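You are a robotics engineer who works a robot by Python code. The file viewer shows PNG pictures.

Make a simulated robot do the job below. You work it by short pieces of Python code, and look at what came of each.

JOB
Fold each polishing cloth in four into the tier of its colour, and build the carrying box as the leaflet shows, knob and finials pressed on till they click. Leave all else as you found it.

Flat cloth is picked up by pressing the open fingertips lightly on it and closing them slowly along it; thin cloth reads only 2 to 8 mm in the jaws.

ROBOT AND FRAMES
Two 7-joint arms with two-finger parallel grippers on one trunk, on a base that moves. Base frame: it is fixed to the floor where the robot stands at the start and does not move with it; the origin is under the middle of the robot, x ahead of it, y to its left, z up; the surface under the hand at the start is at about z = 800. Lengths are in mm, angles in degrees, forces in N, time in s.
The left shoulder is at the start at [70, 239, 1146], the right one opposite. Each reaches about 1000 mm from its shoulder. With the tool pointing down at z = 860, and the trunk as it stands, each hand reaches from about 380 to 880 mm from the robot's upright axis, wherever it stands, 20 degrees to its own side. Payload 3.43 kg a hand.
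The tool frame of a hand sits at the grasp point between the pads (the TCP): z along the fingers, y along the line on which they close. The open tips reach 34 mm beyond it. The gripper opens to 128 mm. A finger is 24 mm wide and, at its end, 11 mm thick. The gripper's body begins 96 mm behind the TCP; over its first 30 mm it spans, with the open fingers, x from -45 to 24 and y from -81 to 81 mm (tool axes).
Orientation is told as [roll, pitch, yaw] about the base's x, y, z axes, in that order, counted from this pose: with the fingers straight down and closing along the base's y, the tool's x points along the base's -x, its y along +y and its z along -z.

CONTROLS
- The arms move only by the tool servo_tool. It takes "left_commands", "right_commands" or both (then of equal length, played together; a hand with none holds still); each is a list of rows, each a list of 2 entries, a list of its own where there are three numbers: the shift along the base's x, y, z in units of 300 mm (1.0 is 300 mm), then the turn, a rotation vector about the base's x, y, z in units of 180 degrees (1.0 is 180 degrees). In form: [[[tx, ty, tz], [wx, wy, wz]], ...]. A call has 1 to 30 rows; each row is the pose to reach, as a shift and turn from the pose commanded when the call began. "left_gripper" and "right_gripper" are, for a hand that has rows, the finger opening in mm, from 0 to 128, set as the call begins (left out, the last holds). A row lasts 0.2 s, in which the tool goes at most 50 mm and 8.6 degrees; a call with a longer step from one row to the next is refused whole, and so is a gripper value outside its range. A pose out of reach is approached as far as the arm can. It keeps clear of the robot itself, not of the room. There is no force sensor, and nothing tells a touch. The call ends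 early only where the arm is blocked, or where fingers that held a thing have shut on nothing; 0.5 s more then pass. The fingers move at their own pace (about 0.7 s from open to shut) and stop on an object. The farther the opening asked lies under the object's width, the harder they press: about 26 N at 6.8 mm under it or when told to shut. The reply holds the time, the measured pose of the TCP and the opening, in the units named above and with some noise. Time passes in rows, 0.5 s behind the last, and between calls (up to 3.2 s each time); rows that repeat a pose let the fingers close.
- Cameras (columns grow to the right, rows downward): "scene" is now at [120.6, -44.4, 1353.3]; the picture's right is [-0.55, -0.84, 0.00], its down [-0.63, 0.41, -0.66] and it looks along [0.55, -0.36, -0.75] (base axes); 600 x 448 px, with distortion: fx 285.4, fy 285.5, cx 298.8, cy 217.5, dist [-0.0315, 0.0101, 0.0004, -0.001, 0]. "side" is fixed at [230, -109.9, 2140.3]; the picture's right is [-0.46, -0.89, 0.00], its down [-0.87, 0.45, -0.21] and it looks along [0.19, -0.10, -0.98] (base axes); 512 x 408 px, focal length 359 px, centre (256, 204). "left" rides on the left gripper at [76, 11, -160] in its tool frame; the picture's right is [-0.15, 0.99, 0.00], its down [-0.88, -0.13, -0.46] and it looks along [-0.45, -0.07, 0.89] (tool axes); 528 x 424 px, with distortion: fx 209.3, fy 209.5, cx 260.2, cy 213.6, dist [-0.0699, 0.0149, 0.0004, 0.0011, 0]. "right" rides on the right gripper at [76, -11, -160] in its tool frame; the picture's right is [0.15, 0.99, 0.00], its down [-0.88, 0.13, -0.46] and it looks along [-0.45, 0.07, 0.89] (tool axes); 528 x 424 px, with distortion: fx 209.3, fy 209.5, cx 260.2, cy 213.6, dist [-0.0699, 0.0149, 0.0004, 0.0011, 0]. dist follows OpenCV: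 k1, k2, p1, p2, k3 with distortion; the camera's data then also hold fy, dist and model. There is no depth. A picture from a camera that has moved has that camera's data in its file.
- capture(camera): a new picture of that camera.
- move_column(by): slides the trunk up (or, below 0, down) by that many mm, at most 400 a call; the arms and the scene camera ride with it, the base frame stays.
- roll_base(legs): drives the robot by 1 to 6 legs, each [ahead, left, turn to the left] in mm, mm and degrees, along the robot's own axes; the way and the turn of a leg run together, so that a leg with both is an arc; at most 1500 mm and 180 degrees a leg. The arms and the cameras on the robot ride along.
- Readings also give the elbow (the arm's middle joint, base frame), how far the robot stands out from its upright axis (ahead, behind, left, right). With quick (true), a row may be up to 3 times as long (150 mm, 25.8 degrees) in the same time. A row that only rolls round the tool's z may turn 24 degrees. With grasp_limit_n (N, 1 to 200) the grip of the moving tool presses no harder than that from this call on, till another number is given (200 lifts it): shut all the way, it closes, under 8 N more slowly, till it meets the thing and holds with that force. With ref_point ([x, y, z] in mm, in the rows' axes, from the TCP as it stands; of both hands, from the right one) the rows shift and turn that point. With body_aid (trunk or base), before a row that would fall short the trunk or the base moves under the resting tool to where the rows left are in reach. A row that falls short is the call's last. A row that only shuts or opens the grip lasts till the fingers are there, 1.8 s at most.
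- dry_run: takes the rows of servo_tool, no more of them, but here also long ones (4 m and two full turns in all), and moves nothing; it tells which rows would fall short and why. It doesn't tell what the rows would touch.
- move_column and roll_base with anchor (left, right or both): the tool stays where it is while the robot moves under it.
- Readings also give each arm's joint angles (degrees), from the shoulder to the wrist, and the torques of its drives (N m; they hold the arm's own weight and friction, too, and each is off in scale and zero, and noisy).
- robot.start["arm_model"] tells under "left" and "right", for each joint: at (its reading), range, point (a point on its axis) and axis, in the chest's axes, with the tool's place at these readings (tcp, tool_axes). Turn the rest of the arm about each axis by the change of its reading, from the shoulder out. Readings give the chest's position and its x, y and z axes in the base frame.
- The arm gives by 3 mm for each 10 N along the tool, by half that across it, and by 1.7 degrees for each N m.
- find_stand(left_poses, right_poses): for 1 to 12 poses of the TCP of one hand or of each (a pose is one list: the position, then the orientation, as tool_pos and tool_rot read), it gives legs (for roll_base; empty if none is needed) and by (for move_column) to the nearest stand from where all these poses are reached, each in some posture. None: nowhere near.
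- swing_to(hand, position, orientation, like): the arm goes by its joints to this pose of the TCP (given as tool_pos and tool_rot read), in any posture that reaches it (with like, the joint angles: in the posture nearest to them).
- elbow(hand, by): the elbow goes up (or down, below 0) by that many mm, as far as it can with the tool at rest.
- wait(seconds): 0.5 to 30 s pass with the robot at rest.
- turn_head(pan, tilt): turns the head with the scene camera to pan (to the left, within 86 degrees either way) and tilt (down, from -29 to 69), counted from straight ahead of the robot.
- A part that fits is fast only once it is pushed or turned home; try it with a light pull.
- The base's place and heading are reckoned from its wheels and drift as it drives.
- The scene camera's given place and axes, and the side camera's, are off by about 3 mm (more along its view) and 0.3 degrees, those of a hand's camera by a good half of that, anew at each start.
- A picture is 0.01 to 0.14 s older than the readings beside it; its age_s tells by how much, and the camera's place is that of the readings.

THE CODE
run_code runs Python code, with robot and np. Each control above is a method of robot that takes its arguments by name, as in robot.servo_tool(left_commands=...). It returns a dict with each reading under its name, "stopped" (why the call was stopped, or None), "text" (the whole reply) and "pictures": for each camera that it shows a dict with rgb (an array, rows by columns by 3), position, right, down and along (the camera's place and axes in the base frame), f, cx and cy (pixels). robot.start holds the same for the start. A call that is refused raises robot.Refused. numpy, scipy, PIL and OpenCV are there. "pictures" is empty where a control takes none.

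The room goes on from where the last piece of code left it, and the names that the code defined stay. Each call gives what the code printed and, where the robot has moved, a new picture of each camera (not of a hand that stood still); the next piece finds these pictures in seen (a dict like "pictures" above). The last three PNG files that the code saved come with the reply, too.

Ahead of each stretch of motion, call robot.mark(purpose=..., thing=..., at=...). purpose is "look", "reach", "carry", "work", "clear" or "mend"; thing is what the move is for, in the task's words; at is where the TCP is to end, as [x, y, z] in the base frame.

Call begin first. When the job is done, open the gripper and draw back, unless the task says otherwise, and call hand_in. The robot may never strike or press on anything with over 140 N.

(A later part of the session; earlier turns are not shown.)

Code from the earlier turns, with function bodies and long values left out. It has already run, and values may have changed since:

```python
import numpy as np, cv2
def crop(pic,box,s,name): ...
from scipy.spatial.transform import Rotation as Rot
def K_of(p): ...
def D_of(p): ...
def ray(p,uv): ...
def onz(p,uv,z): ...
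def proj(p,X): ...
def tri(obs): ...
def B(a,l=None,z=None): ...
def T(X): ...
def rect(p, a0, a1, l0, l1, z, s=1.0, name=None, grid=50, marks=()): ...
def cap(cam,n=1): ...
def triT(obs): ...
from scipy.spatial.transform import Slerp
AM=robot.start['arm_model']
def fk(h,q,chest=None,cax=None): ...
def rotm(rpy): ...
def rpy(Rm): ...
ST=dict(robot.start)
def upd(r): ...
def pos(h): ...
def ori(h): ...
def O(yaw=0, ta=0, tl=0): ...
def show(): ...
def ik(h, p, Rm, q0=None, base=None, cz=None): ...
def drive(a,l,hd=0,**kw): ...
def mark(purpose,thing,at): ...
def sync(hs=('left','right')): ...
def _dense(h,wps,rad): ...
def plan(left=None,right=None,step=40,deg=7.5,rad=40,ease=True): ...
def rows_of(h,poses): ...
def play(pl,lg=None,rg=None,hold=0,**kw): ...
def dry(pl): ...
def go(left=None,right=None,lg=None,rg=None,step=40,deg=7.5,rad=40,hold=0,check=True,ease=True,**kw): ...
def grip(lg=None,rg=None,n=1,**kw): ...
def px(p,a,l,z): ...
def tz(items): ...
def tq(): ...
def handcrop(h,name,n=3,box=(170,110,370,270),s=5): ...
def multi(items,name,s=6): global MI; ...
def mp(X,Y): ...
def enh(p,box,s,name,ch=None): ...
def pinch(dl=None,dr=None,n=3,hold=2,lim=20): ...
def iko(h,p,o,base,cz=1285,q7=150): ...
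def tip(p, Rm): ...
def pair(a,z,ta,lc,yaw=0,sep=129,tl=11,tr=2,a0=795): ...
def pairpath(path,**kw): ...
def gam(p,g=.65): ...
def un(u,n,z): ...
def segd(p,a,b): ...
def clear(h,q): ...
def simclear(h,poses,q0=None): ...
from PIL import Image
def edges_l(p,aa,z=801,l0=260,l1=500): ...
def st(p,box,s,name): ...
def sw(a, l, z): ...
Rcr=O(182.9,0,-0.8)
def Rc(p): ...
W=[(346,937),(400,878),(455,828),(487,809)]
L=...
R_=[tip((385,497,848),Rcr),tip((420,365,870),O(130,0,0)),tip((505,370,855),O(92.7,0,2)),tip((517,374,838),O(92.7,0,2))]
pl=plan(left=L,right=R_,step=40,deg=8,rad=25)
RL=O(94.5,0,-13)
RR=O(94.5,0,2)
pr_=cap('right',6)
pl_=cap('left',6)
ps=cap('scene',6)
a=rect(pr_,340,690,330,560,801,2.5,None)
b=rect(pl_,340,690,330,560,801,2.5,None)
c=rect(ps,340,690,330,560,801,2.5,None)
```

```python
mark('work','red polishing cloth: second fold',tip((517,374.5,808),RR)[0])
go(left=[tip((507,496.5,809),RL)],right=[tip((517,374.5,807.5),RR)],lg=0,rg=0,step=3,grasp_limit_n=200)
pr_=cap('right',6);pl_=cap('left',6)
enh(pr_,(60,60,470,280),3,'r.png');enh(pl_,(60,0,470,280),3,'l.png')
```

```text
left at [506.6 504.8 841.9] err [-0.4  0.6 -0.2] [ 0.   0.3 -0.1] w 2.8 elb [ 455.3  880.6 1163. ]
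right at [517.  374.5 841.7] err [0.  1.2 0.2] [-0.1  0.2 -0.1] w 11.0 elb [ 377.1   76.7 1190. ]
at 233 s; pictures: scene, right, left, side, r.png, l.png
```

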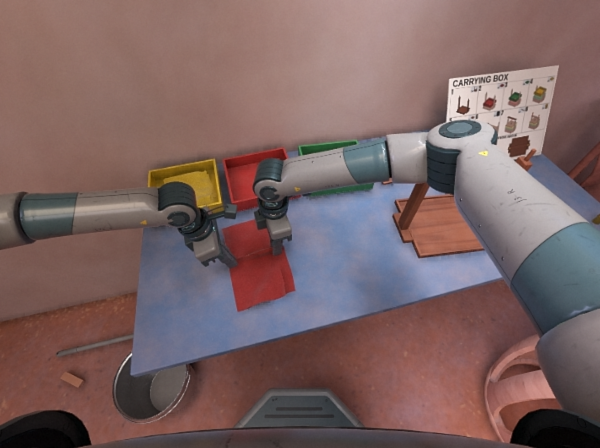

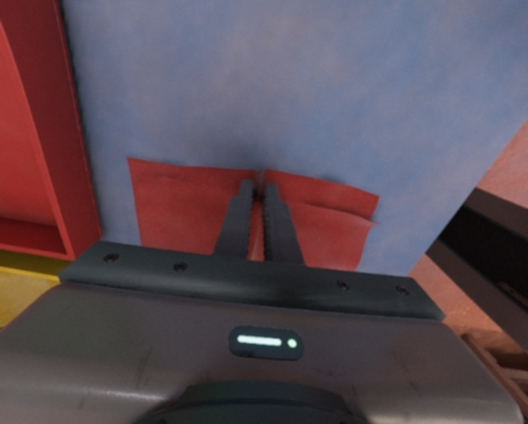

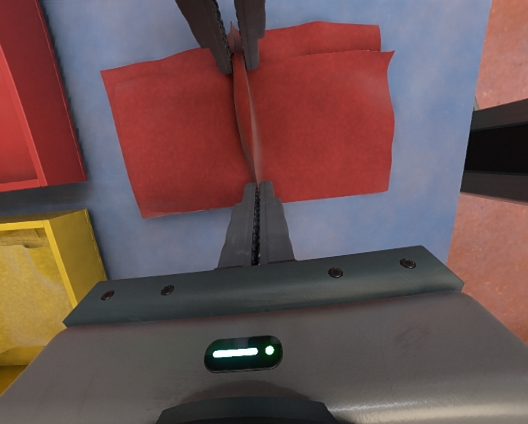

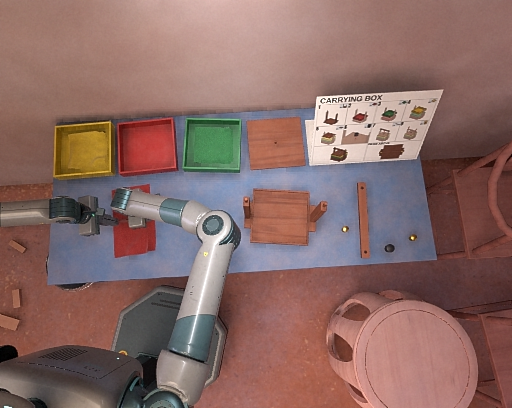

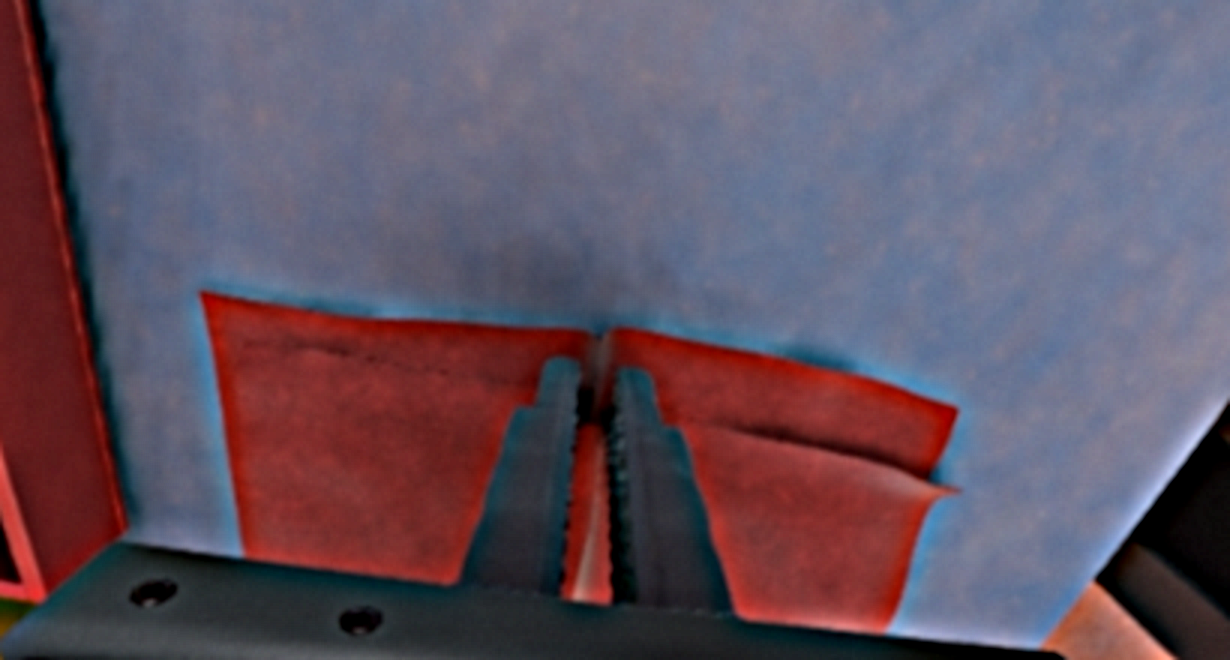

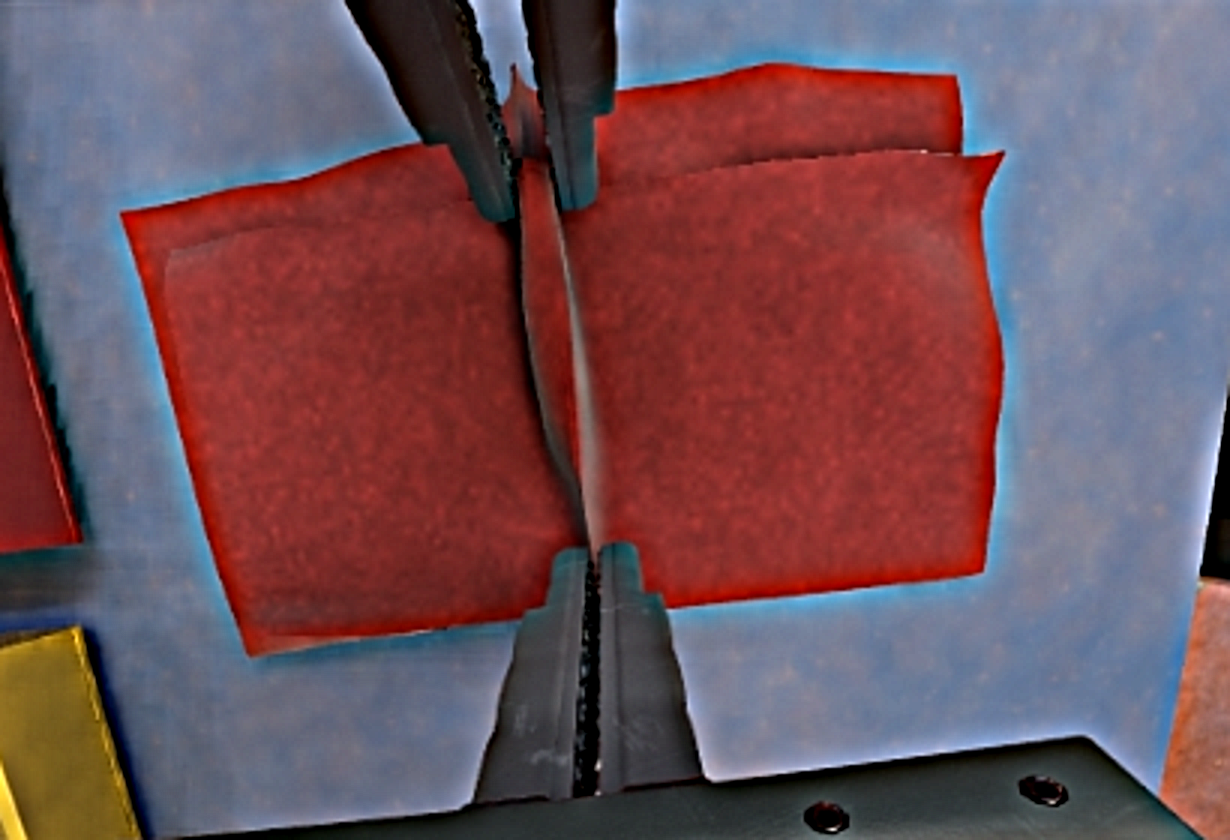

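```python
mark('mend','red polishing cloth: firm the pinch',tip((517,374.5,802),RR)[0])
go(left=[tip((507,496.5,805),RL)],right=[tip((517,374.5,801.8),RR)],step=6)
grip(rg=18)
grip(rg=0,n=2)
pr_=cap('right',6);pl_=cap('left',6)
enh(pr_,(60,60,470,280),3,'r.png');enh(pl_,(60,0,470,280),3,'l.png')
```

```text
left at [506.7 504.4 838. ] err [-0.3  0.2 -0.1] [0.  0.3 0. ] w 2.8 elb [ 454.8  879.3 1161. ]
right at [517.2 374.2 835.8] err [0.2 0.9 0. ] [-0.1  0.2 -0.1] w 11.0 elb [ 376.7   77.6 1186. ]
right at [516.9 373.6 836. ] err [-0.1  0.3  0.2] [ 0.3  0.1 -0.1] w 18.0 elb [ 375.7   75.  1186. ]
right at [516.8 374.2 836. ] err [-0.2  0.8  0.2] [ 0.1 -0.  -0.1] w 10.5 elb [ 376.2   76.3 1186. ]
at 236 s; pictures: scene, right, left, side, r.png, l.png
```

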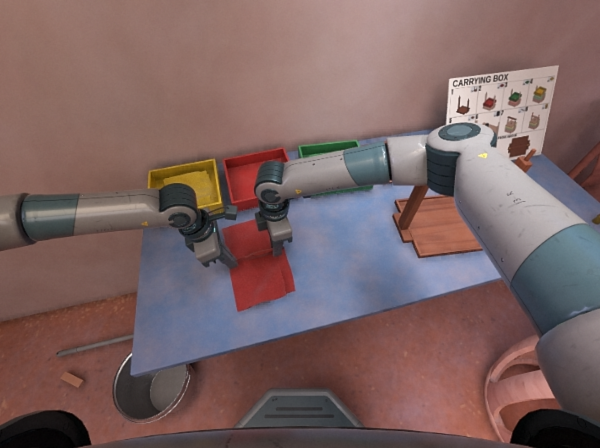

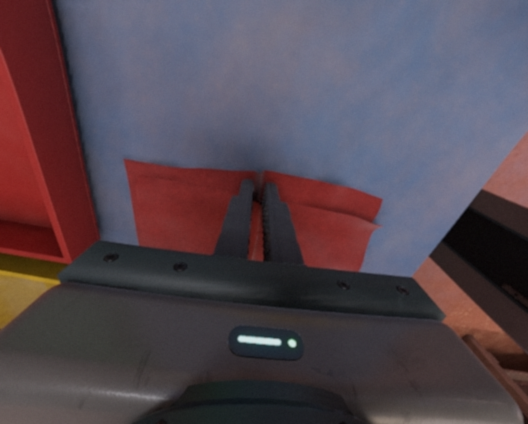

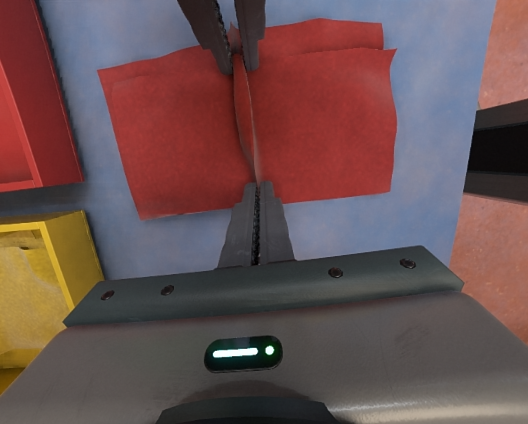

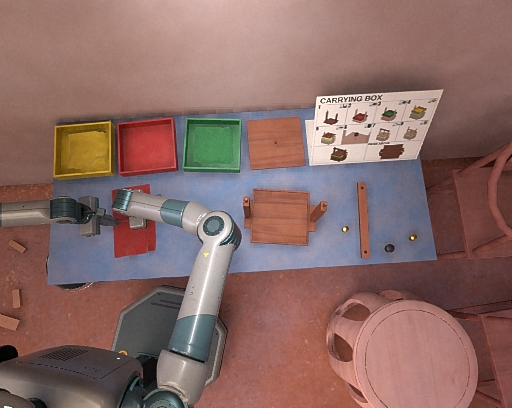

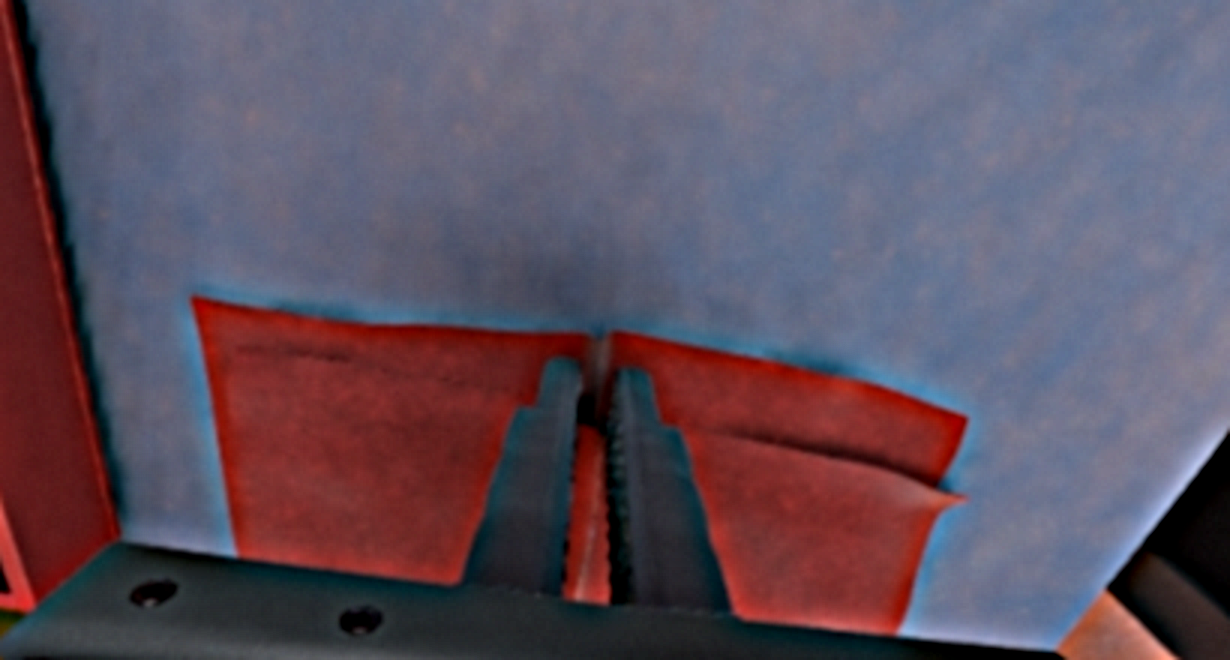

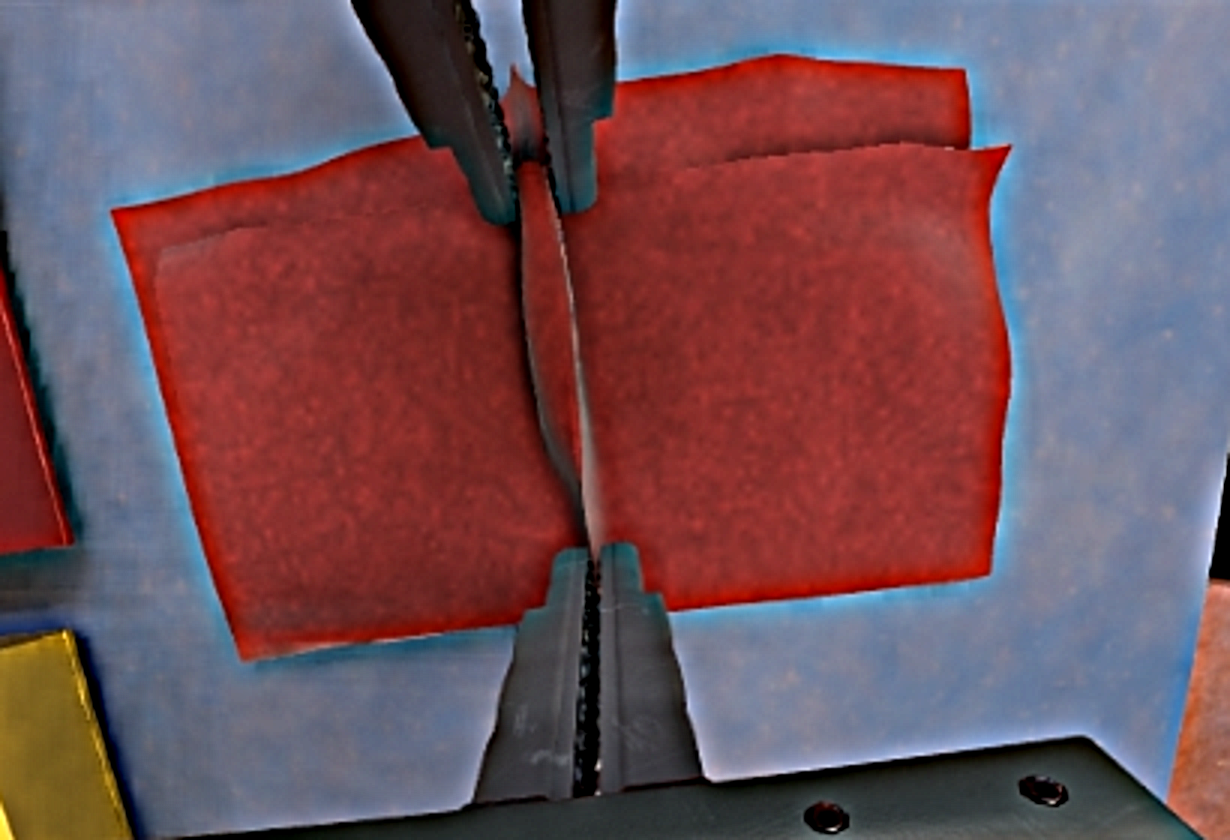

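```python
mark('mend','red polishing cloth: firm the pinch',tip((518,360.5,801.6),RR)[0])
go(right=[tip((518,360.5,802),RR)],rg=19,step=8)
grip(rg=0,n=2)
pr_=cap('right',6);pl_=cap('left',6)
enh(pr_,(60,60,470,280),3,'r.png');enh(pl_,(60,0,470,280),3,'l.png')
```

```text
right at [518.  359.9 836. ] err [0.  0.5 0. ] [ 0.1  0.2 -0.1] w 18.8 elb [ 372.5   64.8 1187. ]
right at [518.  359.9 836.1] err [0.  0.5 0.1] [ 0.1  0.3 -0.1] w 2.0 elb [ 373.4   65.2 1187. ]
at 238 s; pictures: scene, right, side, r.png, l.png
```

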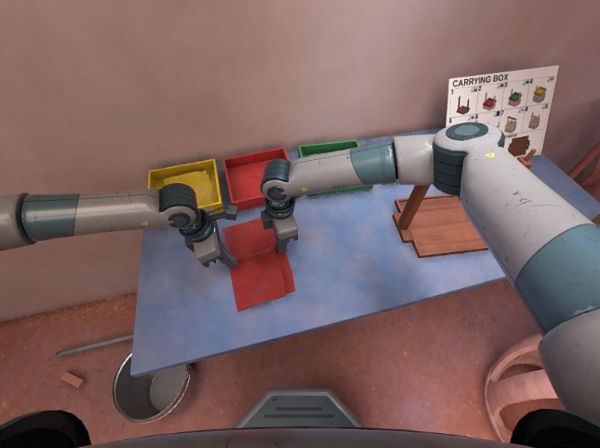

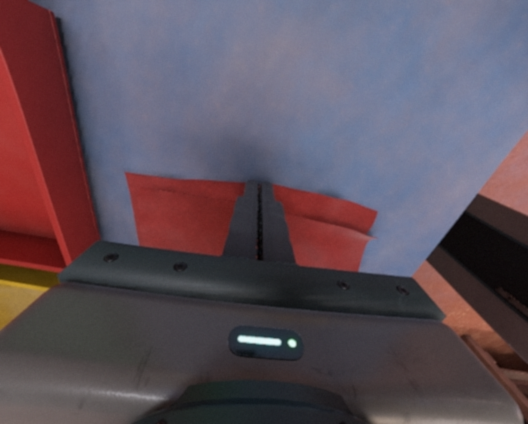

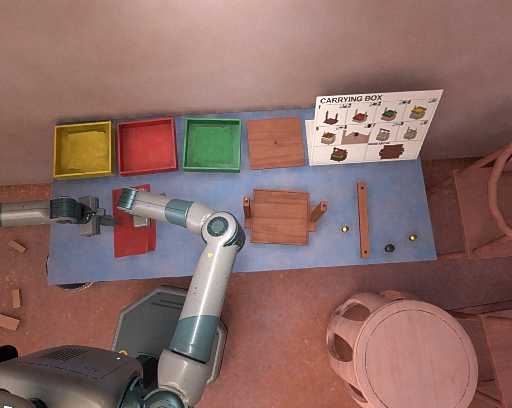

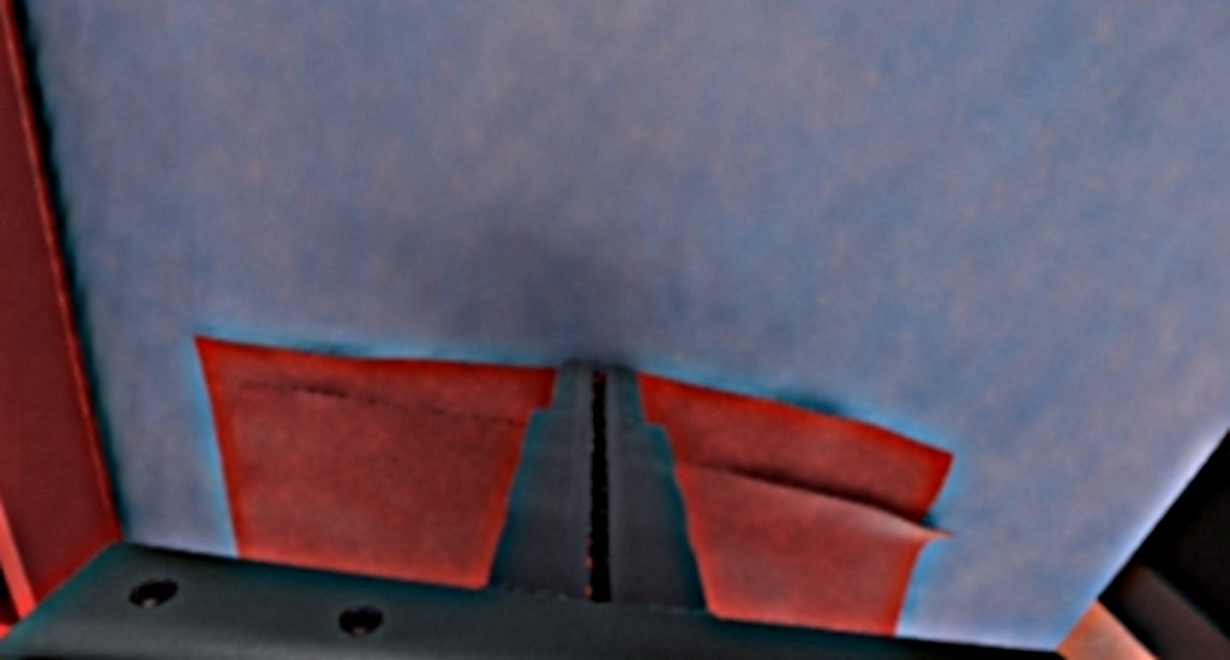

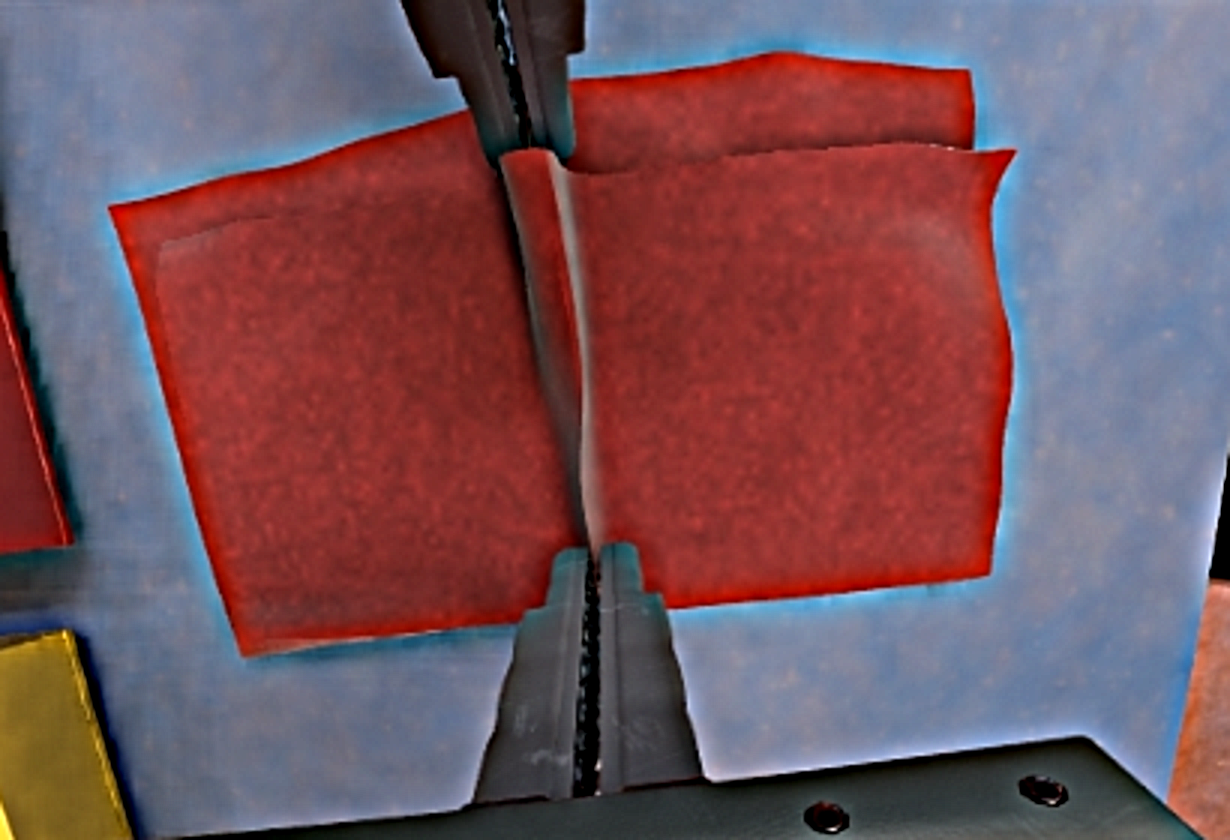

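```python
mark('work','red polishing cloth: second fold',tip((560,362,985),RR)[0])
W=[(0,870,0),(0,955,3),(45,985,8)]
L=[tip((507+d,496.5+d*.05,z+1),O(94.5,ta,-12)) for d,z,ta in W];R_=[tip((518+d,360.5+d*.05,z),O(94.5,ta,2)) for d,z,ta in W]
go(left=L,right=R_,step=20,rad=25)
pr_=cap('right',6);pl_=cap('left',6);ps=cap('scene',6)
enh(pr_,(130,60,400,280),4,'r.png');enh(pl_,(130,0,400,280),4,'l.png');enh(ps,(180,140,340,300),6,'s.png')
```

```text
left at [ 547.1  506.7 1018.8] err [-0.2  0.9 -0.1] [-0.1  0.2  0.1] w 2.8 elb [ 468.4  890.8 1253. ]
right at [ 558.4  362.6 1018.3] err [ 0.1  1.  -0.3] [0.  0.  0.1] w 2.0 elb [ 379.    50.2 1300. ]
at 242 s; pictures: scene, right, left, side, r.png, l.png, s.png
```

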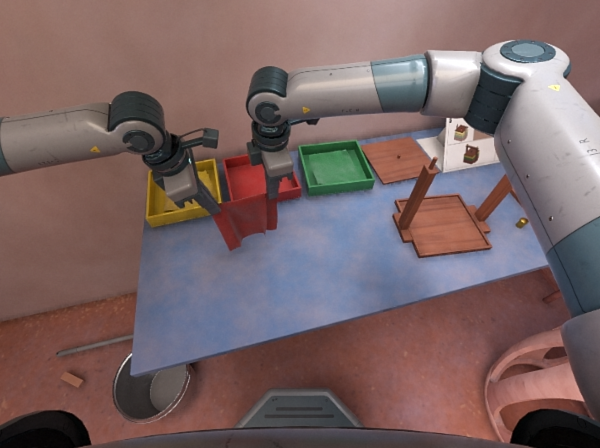

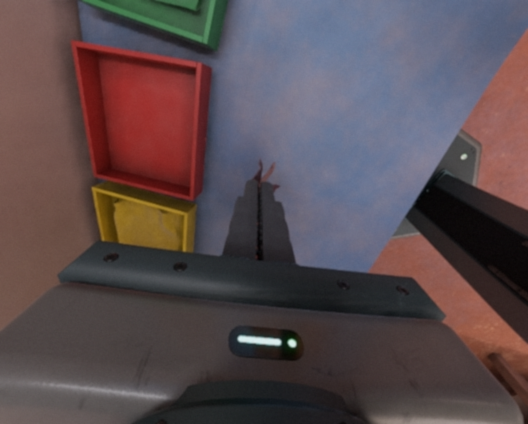

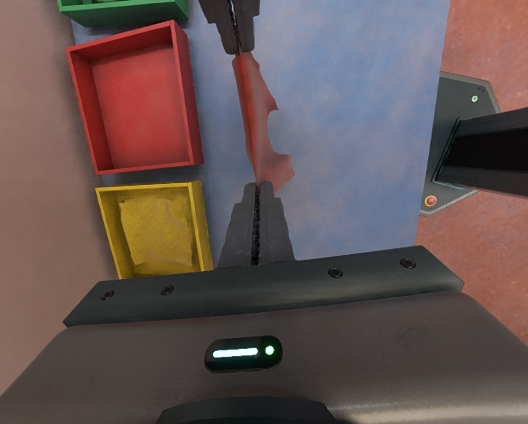

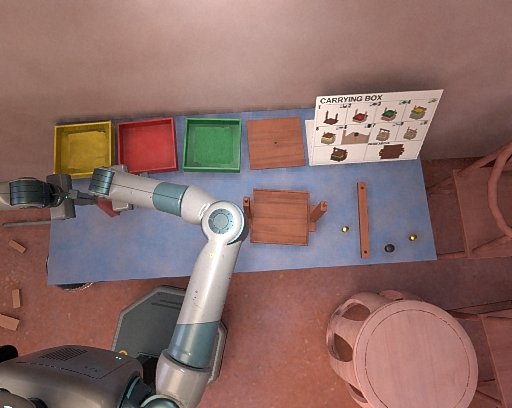

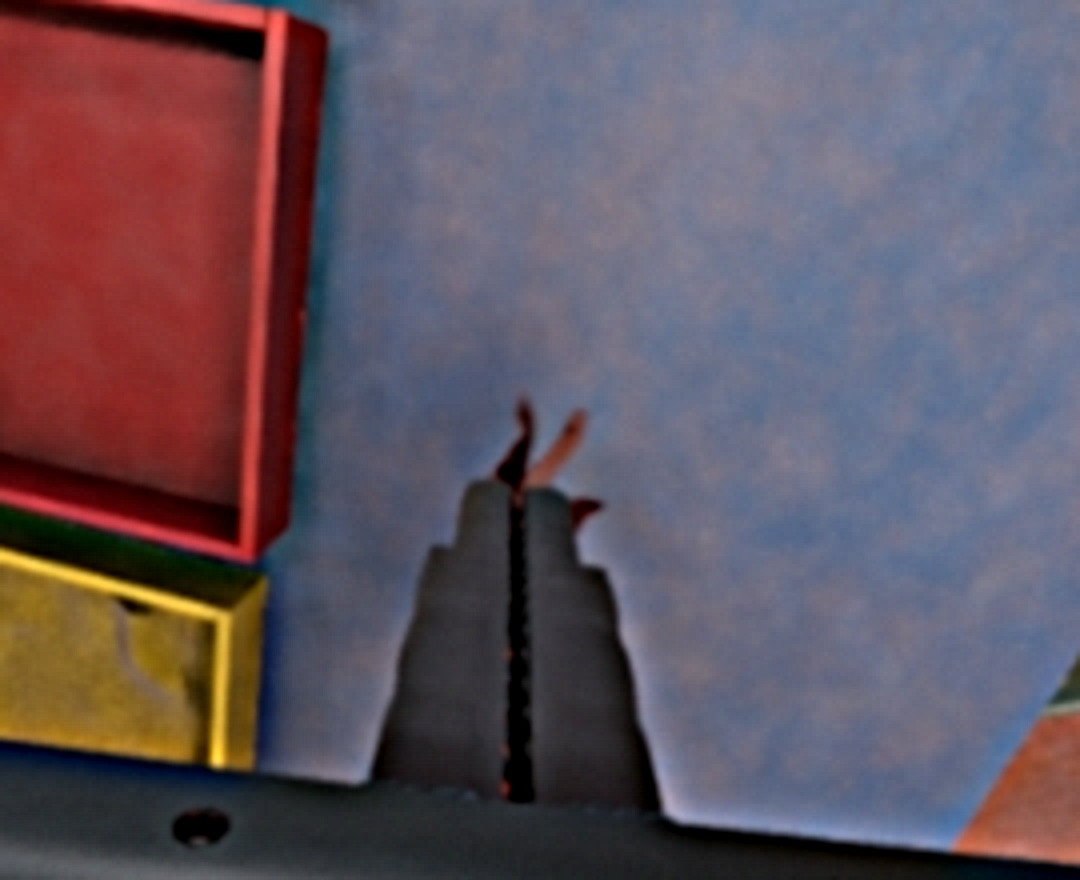

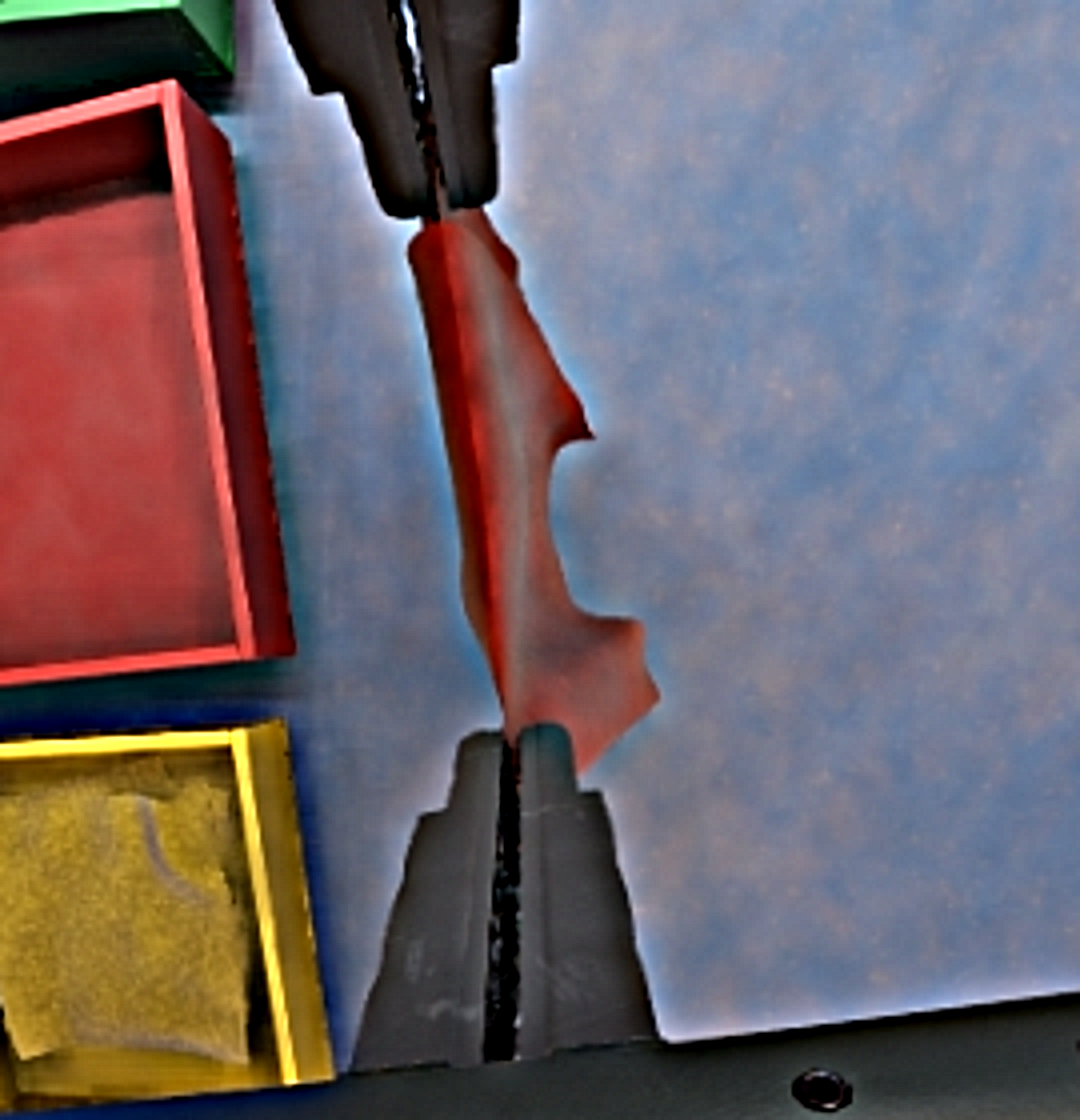

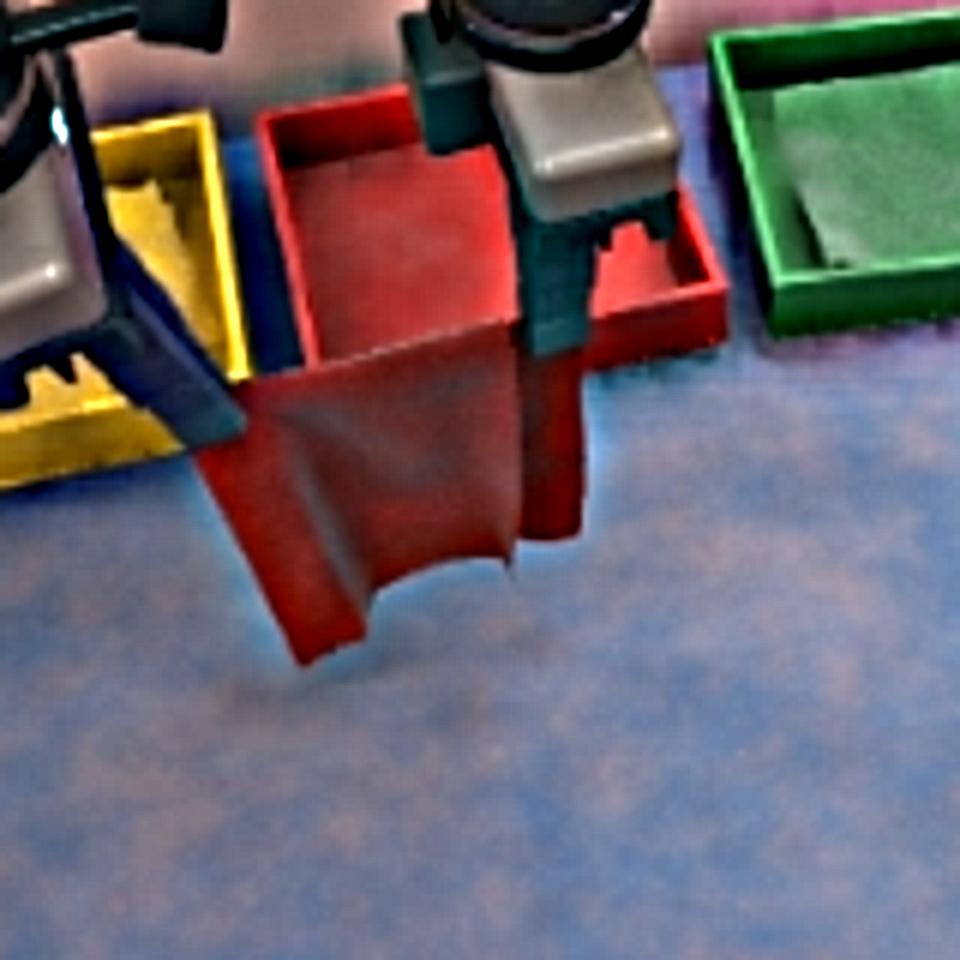

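```python
print(np.array(AM['left']['range']).T, np.array(AM['right']['range']).T)
show()
lay=[(647,952,12),(727,932,16),(787,880,22),(812,835,25),(844,825,25)]
def chain(h,poses,base,cz=1285,q0=None,n=6,pr=True):
    q=np.array(ST[h+'_joint angles']) if q0 is None else q0
    prev=None;out=[]
    for p_,R__ in poses:
        if prev is not None:
            sl=Slerp([0,1],Rot.from_matrix([prev[1],R__]))
            for t in np.linspace(0,1,n+1)[1:-1]: q,e,pts=ik(h,prev[0]*(1-t)+np.array(p_)*t,sl(t).as_matrix(),q0=q,base=base,cz=cz)
        q,e,pts=ik(h,np.array(p_,float),R__,q0=q,base=base,cz=cz);prev=(np.array(p_,float),R__)
        if pr:print('  ',h,np.round(p_),q.round(),round(e,1),'elb',pts[3].round(),'wr',pts[5].round())
    return q
for base in [(26,310,-7.5),(30,250,-3),(30,220,0)]:
    print(base)
    pp=pairpath([lay[0],lay[-1]],lc=365,yaw=2.7,sep=136.4,tl=10,a0=792)
    ql=chain('left',pp['left'],base);chain('right',pp['right'],base)
    chain('left',[pp['left'][-1],((693,360,855),O(92.7)),((690,610,855),O(91)),((280,100,900),O(85)),((280,-95,900),O(83)),((388,-107,865),O(83))],base,q0=ql)
```

```text
[[ -66.  -23. -147.    2. -164. -115. -172.]
 [ 170.  147.  147.  144.  164.  115.  172.]] [[ -66.  -23. -147.    2. -164. -115. -172.]
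 [ 170.  147.  147.  144.  164.  115.  172.]]
left pos [ 547.1  506.7 1018.8] rpy [-6.9 12.6 93.9] w 2.8 elb [ 468.4  890.8 1253. ] q [  83.4   50.8  -87.7  124.3 -102.8   77.8    3.9]
right pos [ 558.4  362.6 1018.3] rpy [-8.1 -1.4 94.7] w 2.0 elb [ 379.    50.2 1300. ] q [ 92.6  10.4 -98.2  96.5 -95.6  77.5 157.5]
base [-28.  453.9] -15.2 chest [ -20.8  454.3 1285.3] t 240.6 stopped None
(26, 310, -7.5)
   left [637. 429. 986.] [  82.   47.  -91.  116. -108.   74.   -9.] 0.0 elb [ 477.  786. 1239.] wr [ 586.  467. 1213.]
   left [826. 438. 856.] [  72.   35.  -94.   78. -120.   52.  -26.] 0.0 elb [ 505.  708. 1168.] wr [ 725.  473. 1067.]
   right [644. 286. 985.] [  89.   11. -100.   94. -102.   74.  166.] 0.0 elb [ 482.  -38. 1277.] wr [ 595.  275. 1216.]
   right [833. 295. 856.] [  76.   -6. -103.   44. -110.   53.  140.] 0.0 elb [ 480.   85. 1175.] wr [ 734.  282. 1070.]
   left [826. 438. 856.] [  72.   35.  -94.   78. -120.   52.  -26.] 0.0 elb [ 505.  708. 1168.] wr [ 725.  473. 1067.]
   left [693 360 855] [  75.   26.  -95.   82. -102.   76.  -22.] 0.0 elb [ 530.  644. 1177.] wr [ 693.  360. 1091.]
   left [690 610 855] [  74.   52.  -96.   88. -100.   72.  -43.] 0.0 elb [ 446.  816. 1202.] wr [ 690.  610. 1091.]
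   left [280 100 900] [  65.  -12.  -98.  112. -113.   97.   37.] 0.0 elb [ 480.  371. 1107.] wr [ 280.  100. 1136.]
   left [280 -95 900] [  57.  -21.  -90.   89. -121.   91.   18.] 79.9 elb [ 429.  315. 1078.] wr [ 314.   -0. 1124.]
   left [ 388 -107  865] [  61.  -21.  -90.   74. -119.   85.    5.] 67.1 elb [ 441.  313. 1099.] wr [ 399.  -22. 1099.]
(30, 250, -3)
   left [637. 429. 986.] [  82.   48.  -91.  114. -106.   73.  -17.] 0.0 elb [ 435.  768. 1240.] wr [ 586.  467. 1213.]
   left [826. 438. 856.] [  72.   34.  -93.   75. -117.   50.  -34.] 0.0 elb [ 478.  681. 1167.] wr [ 725.  473. 1067.]
   right [644. 286. 985.] [  85.    9.  -94.   93. -106.   81.  170.] 0.0 elb [ 512.  -51. 1248.] wr [ 595.  275. 1216.]
   right [833. 295. 856.] [  74.   -5.  -99.   45. -116.   56.  145.] 0.0 elb [ 498.   60. 1166.] wr [ 734.  282. 1070.]
   left [826. 438. 856.] [  72.   34.  -93.   75. -117.   50.  -34.] 0.0 elb [ 478.  681. 1167.] wr [ 725.  473. 1067.]
   left [693 360 855] [  75.   26.  -96.   82. -102.   76.  -27.] 0.0 elb [ 505.  627. 1179.] wr [ 693.  360. 1091.]
   left [690 610 855] [ 74.  50. -96.  83. -98.  72. -51.] 0.0 elb [ 418.  778. 1201.] wr [ 690.  610. 1091.]
   left [280 100 900] [  63.   -9.  -99.  120. -115.   99.   37.] 0.0 elb [ 480.  370. 1095.] wr [ 280.  100. 1136.]
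   left [280 -95 900] [  53.  -21.  -90.   95. -124.   98.   17.] 59.1 elb [ 415.  287. 1055.] wr [ 305.  -25. 1125.]
   left [ 388 -107  865] [  59.  -21.  -90.   79. -121.   90.    5.] 45.3 elb [ 435.  286. 1084.] wr [ 395.  -50. 1098.]
(30, 220, 0)
   left [637. 429. 986.] [  82.   48.  -90.  111. -105.   72.  -22.] 0.0 elb [ 411.  755. 1240.] wr [ 586.  467. 1213.]
   left [826. 438. 856.] [  71.   32.  -92.   71. -114.   50.  -40.] 0.0 elb [ 462.  660. 1165.] wr [ 725.  473. 1067.]
   right [644. 286. 985.] [  79.    9.  -86.   93. -112.   89.  170.] 0.0 elb [ 521.  -55. 1206.] wr [ 595.  275. 1216.]
   right [833. 295. 856.] [  71.   -5.  -91.   45. -124.   60.  145.] 0.0 elb [ 503.   48. 1150.] wr [ 734.  282. 1070.]
   left [826. 438. 856.] [  71.   32.  -92.   71. -114.   50.  -40.] 0.0 elb [ 462.  660. 1165.] wr [ 725.  473. 1067.]
   left [693 360 855] [  75.   25.  -96.   80. -101.   76.  -31.] 0.0 elb [ 488.  614. 1179.] wr [ 693.  360. 1091.]
   left [690 610 855] [ 75.  47. -95.  78. -97.  72. -57.] 0.0 elb [ 403.  753. 1199.] wr [ 690.  610. 1091.]
   left [280 100 900] [  63.   -7.  -99.  123. -115.  100.   35.] 0.0 elb [ 474.  374. 1091.] wr [ 280.  100. 1136.]
   left [280 -95 900] [  51.  -21.  -90.   98. -126.  102.   16.] 50.9 elb [ 403.  277. 1041.] wr [ 300.  -35. 1125.]
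   left [ 388 -107  865] [  57.  -21.  -90.   82. -122.   92.    4.] 37.9 elb [ 427.  277. 1076.] wr [ 393.  -59. 1098.]
at 242 s; pictures: none, as the robot has not moved
```

```python
mark('carry','red polishing cloth to the red tier',(612,295,1018))
drive(26,310,-7.5);sync();show()
pr_=cap('right',6);pl_=cap('left',6);ps=cap('scene',6)
a=rect(pr_,660,920,230,500,850,2.2,None);b=rect(pl_,660,920,230,500,850,2.2,None);c=rect(ps,660,920,230,500,850,2.2,None)
Image.fromarray(np.hstack([a,b,c])).save('rr.png')
```

```text
left pos [ 590.4  437.6 1018.7] rpy [ -6.8  12.5 101.7] w 2.8 elb [ 460.8  808.7 1253. ] q [  83.4   50.7  -87.7  124.2 -102.8   77.9    4. ]
right pos [ 621.1  296.6 1018. ] rpy [ -8.   -1.4 102.3] w 2.0 elb [ 484.9  -36.4 1300. ] q [ 92.6  10.4 -98.2  96.5 -95.5  77.5 157.5]
base [ 28.1 306.7] -7.099999999999998 chest [  34.7  309.5 1285.3] t 243.5 stopped None
at 245 s; pictures: scene, right, left, side, rr.png
```

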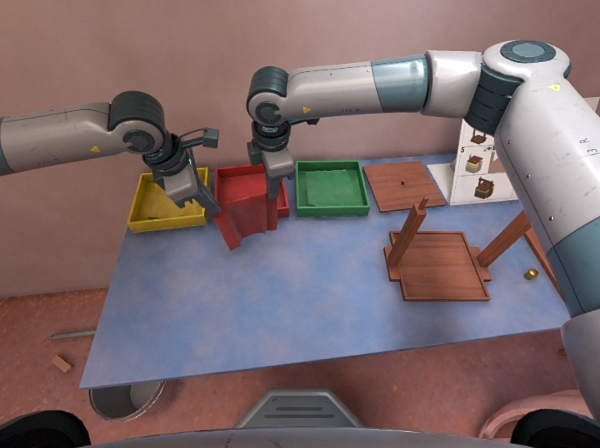

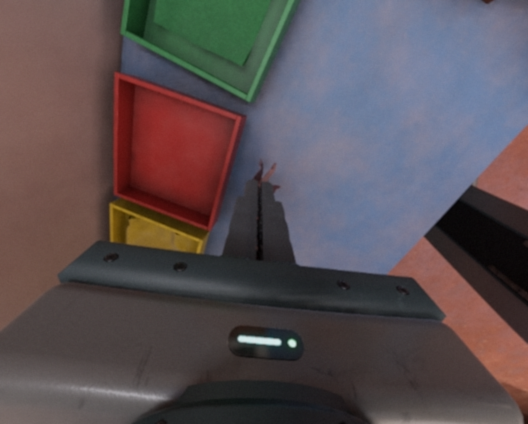

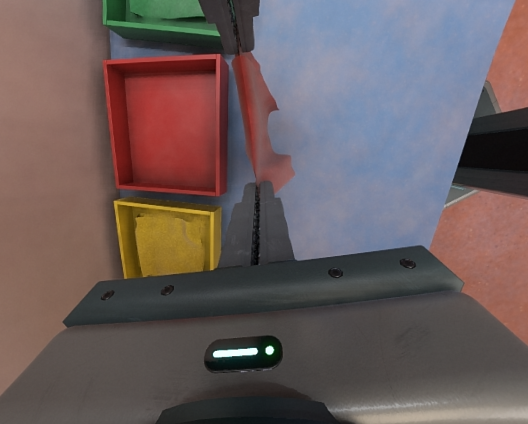

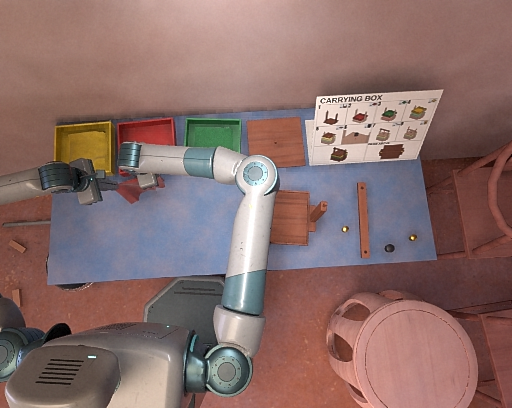

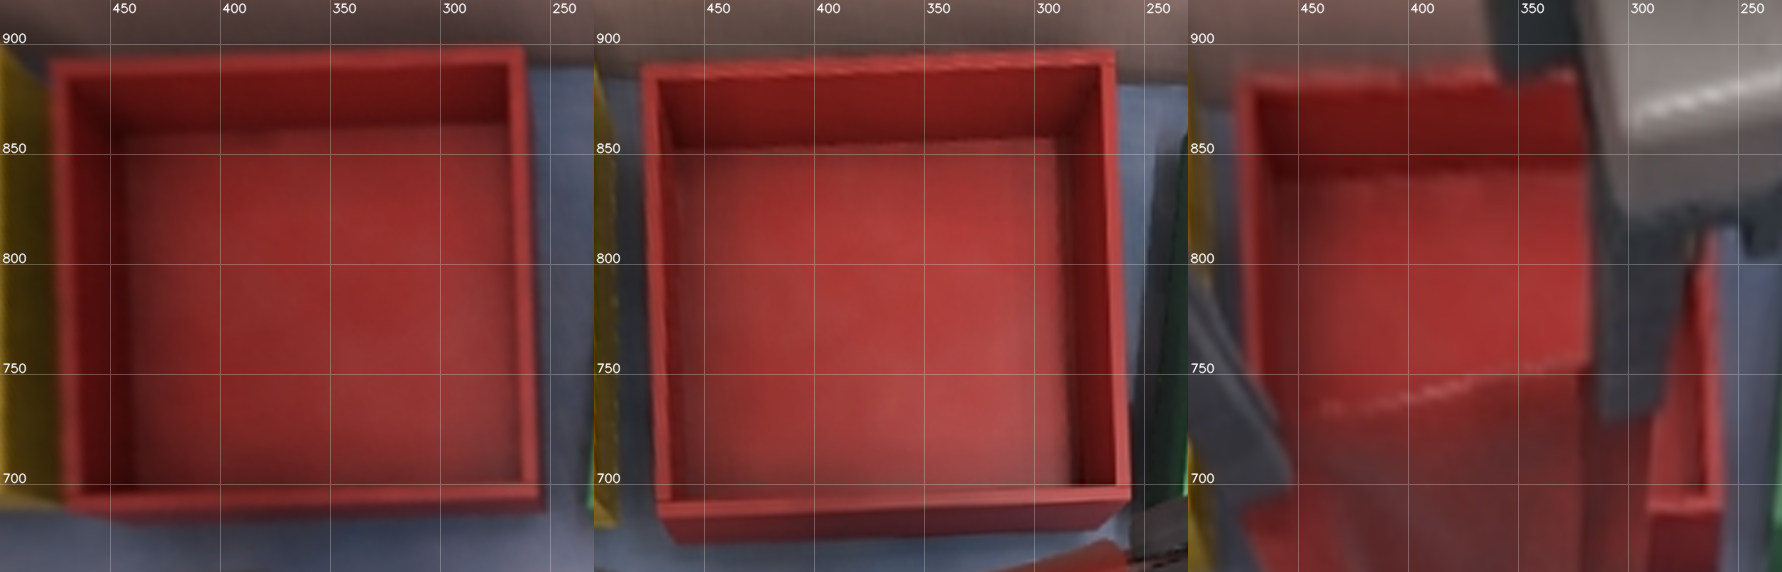

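```python
kw=dict(lc=367,yaw=1.9,sep=136.4,tl=10.5,a0=792)
pp=pairpath(lay,**kw)
mark('carry','red polishing cloth into the red tier',pp['right'][-1][0])
pl=plan(**pp,step=20,rad=30);print(dry(pl));simclear('right',pl['right'])
go(**pp,step=20,rad=30)
pr_=cap('right',6);pl_=cap('left',6);ps=cap('scene',6)
a=rect(pr_,660,920,230,500,814,2.2,None);b=rect(pl_,660,920,230,500,814,2.2,None);c=rect(ps,660,920,230,500,814,2.2,None)
Image.fromarray(np.hstack([a,b,c])).save('rr.png')
```

```text
every row is in reach
0 [ 625.1  295.3 1011.8] [ 92.  10. -99.  96. -97.  77. 159.] 0.0 ((160, 'upper'), array([ 487.4,  -35.1, 1294.7]))
3 [655.1 290.1 982.1] [  89.   10. -101.   92. -103.   74.  166.] 0.0 ((140, 'upper'), array([ 488.3,  -31.2, 1275.5]))
6 [711.8 291.9 964.8] [  88.    7. -101.   81. -105.   70.  159.] 0.0 ((124, 'upper'), array([ 492. ,   -9.9, 1261.3]))
9 [758.4 293.5 928.6] [  84.    4. -103.   72. -109.   64.  156.] 0.0 ((98, 'upper'), array([ 493. ,   12.5, 1235. ]))
12 [792.5 294.6 880.5] [  80.    1. -105.   62. -114.   58.  153.] 0.0 ((69, 'upper'), array([ 489.8,   37.3, 1200.6]))
15 [832.  295.9 855.8] [  76.   -5. -103.   46. -111.   53.  143.] 0.0 ((68, 'upper'), array([ 484.8,   80.9, 1176.5]))
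left at [826.8 440.6 856.3] err [-0.5  1.2  0. ] [-0.2 -0.  -0. ] w 2.8 elb [ 500.3  716.8 1166. ]
right at [831.5 297.2 855.5] err [-0.5  1.3 -0.3] [0.1 0.  0.2] w 2.0 elb [ 483.1   74.3 1178. ]
at 249 s; pictures: scene, right, left, side, rr.png
```

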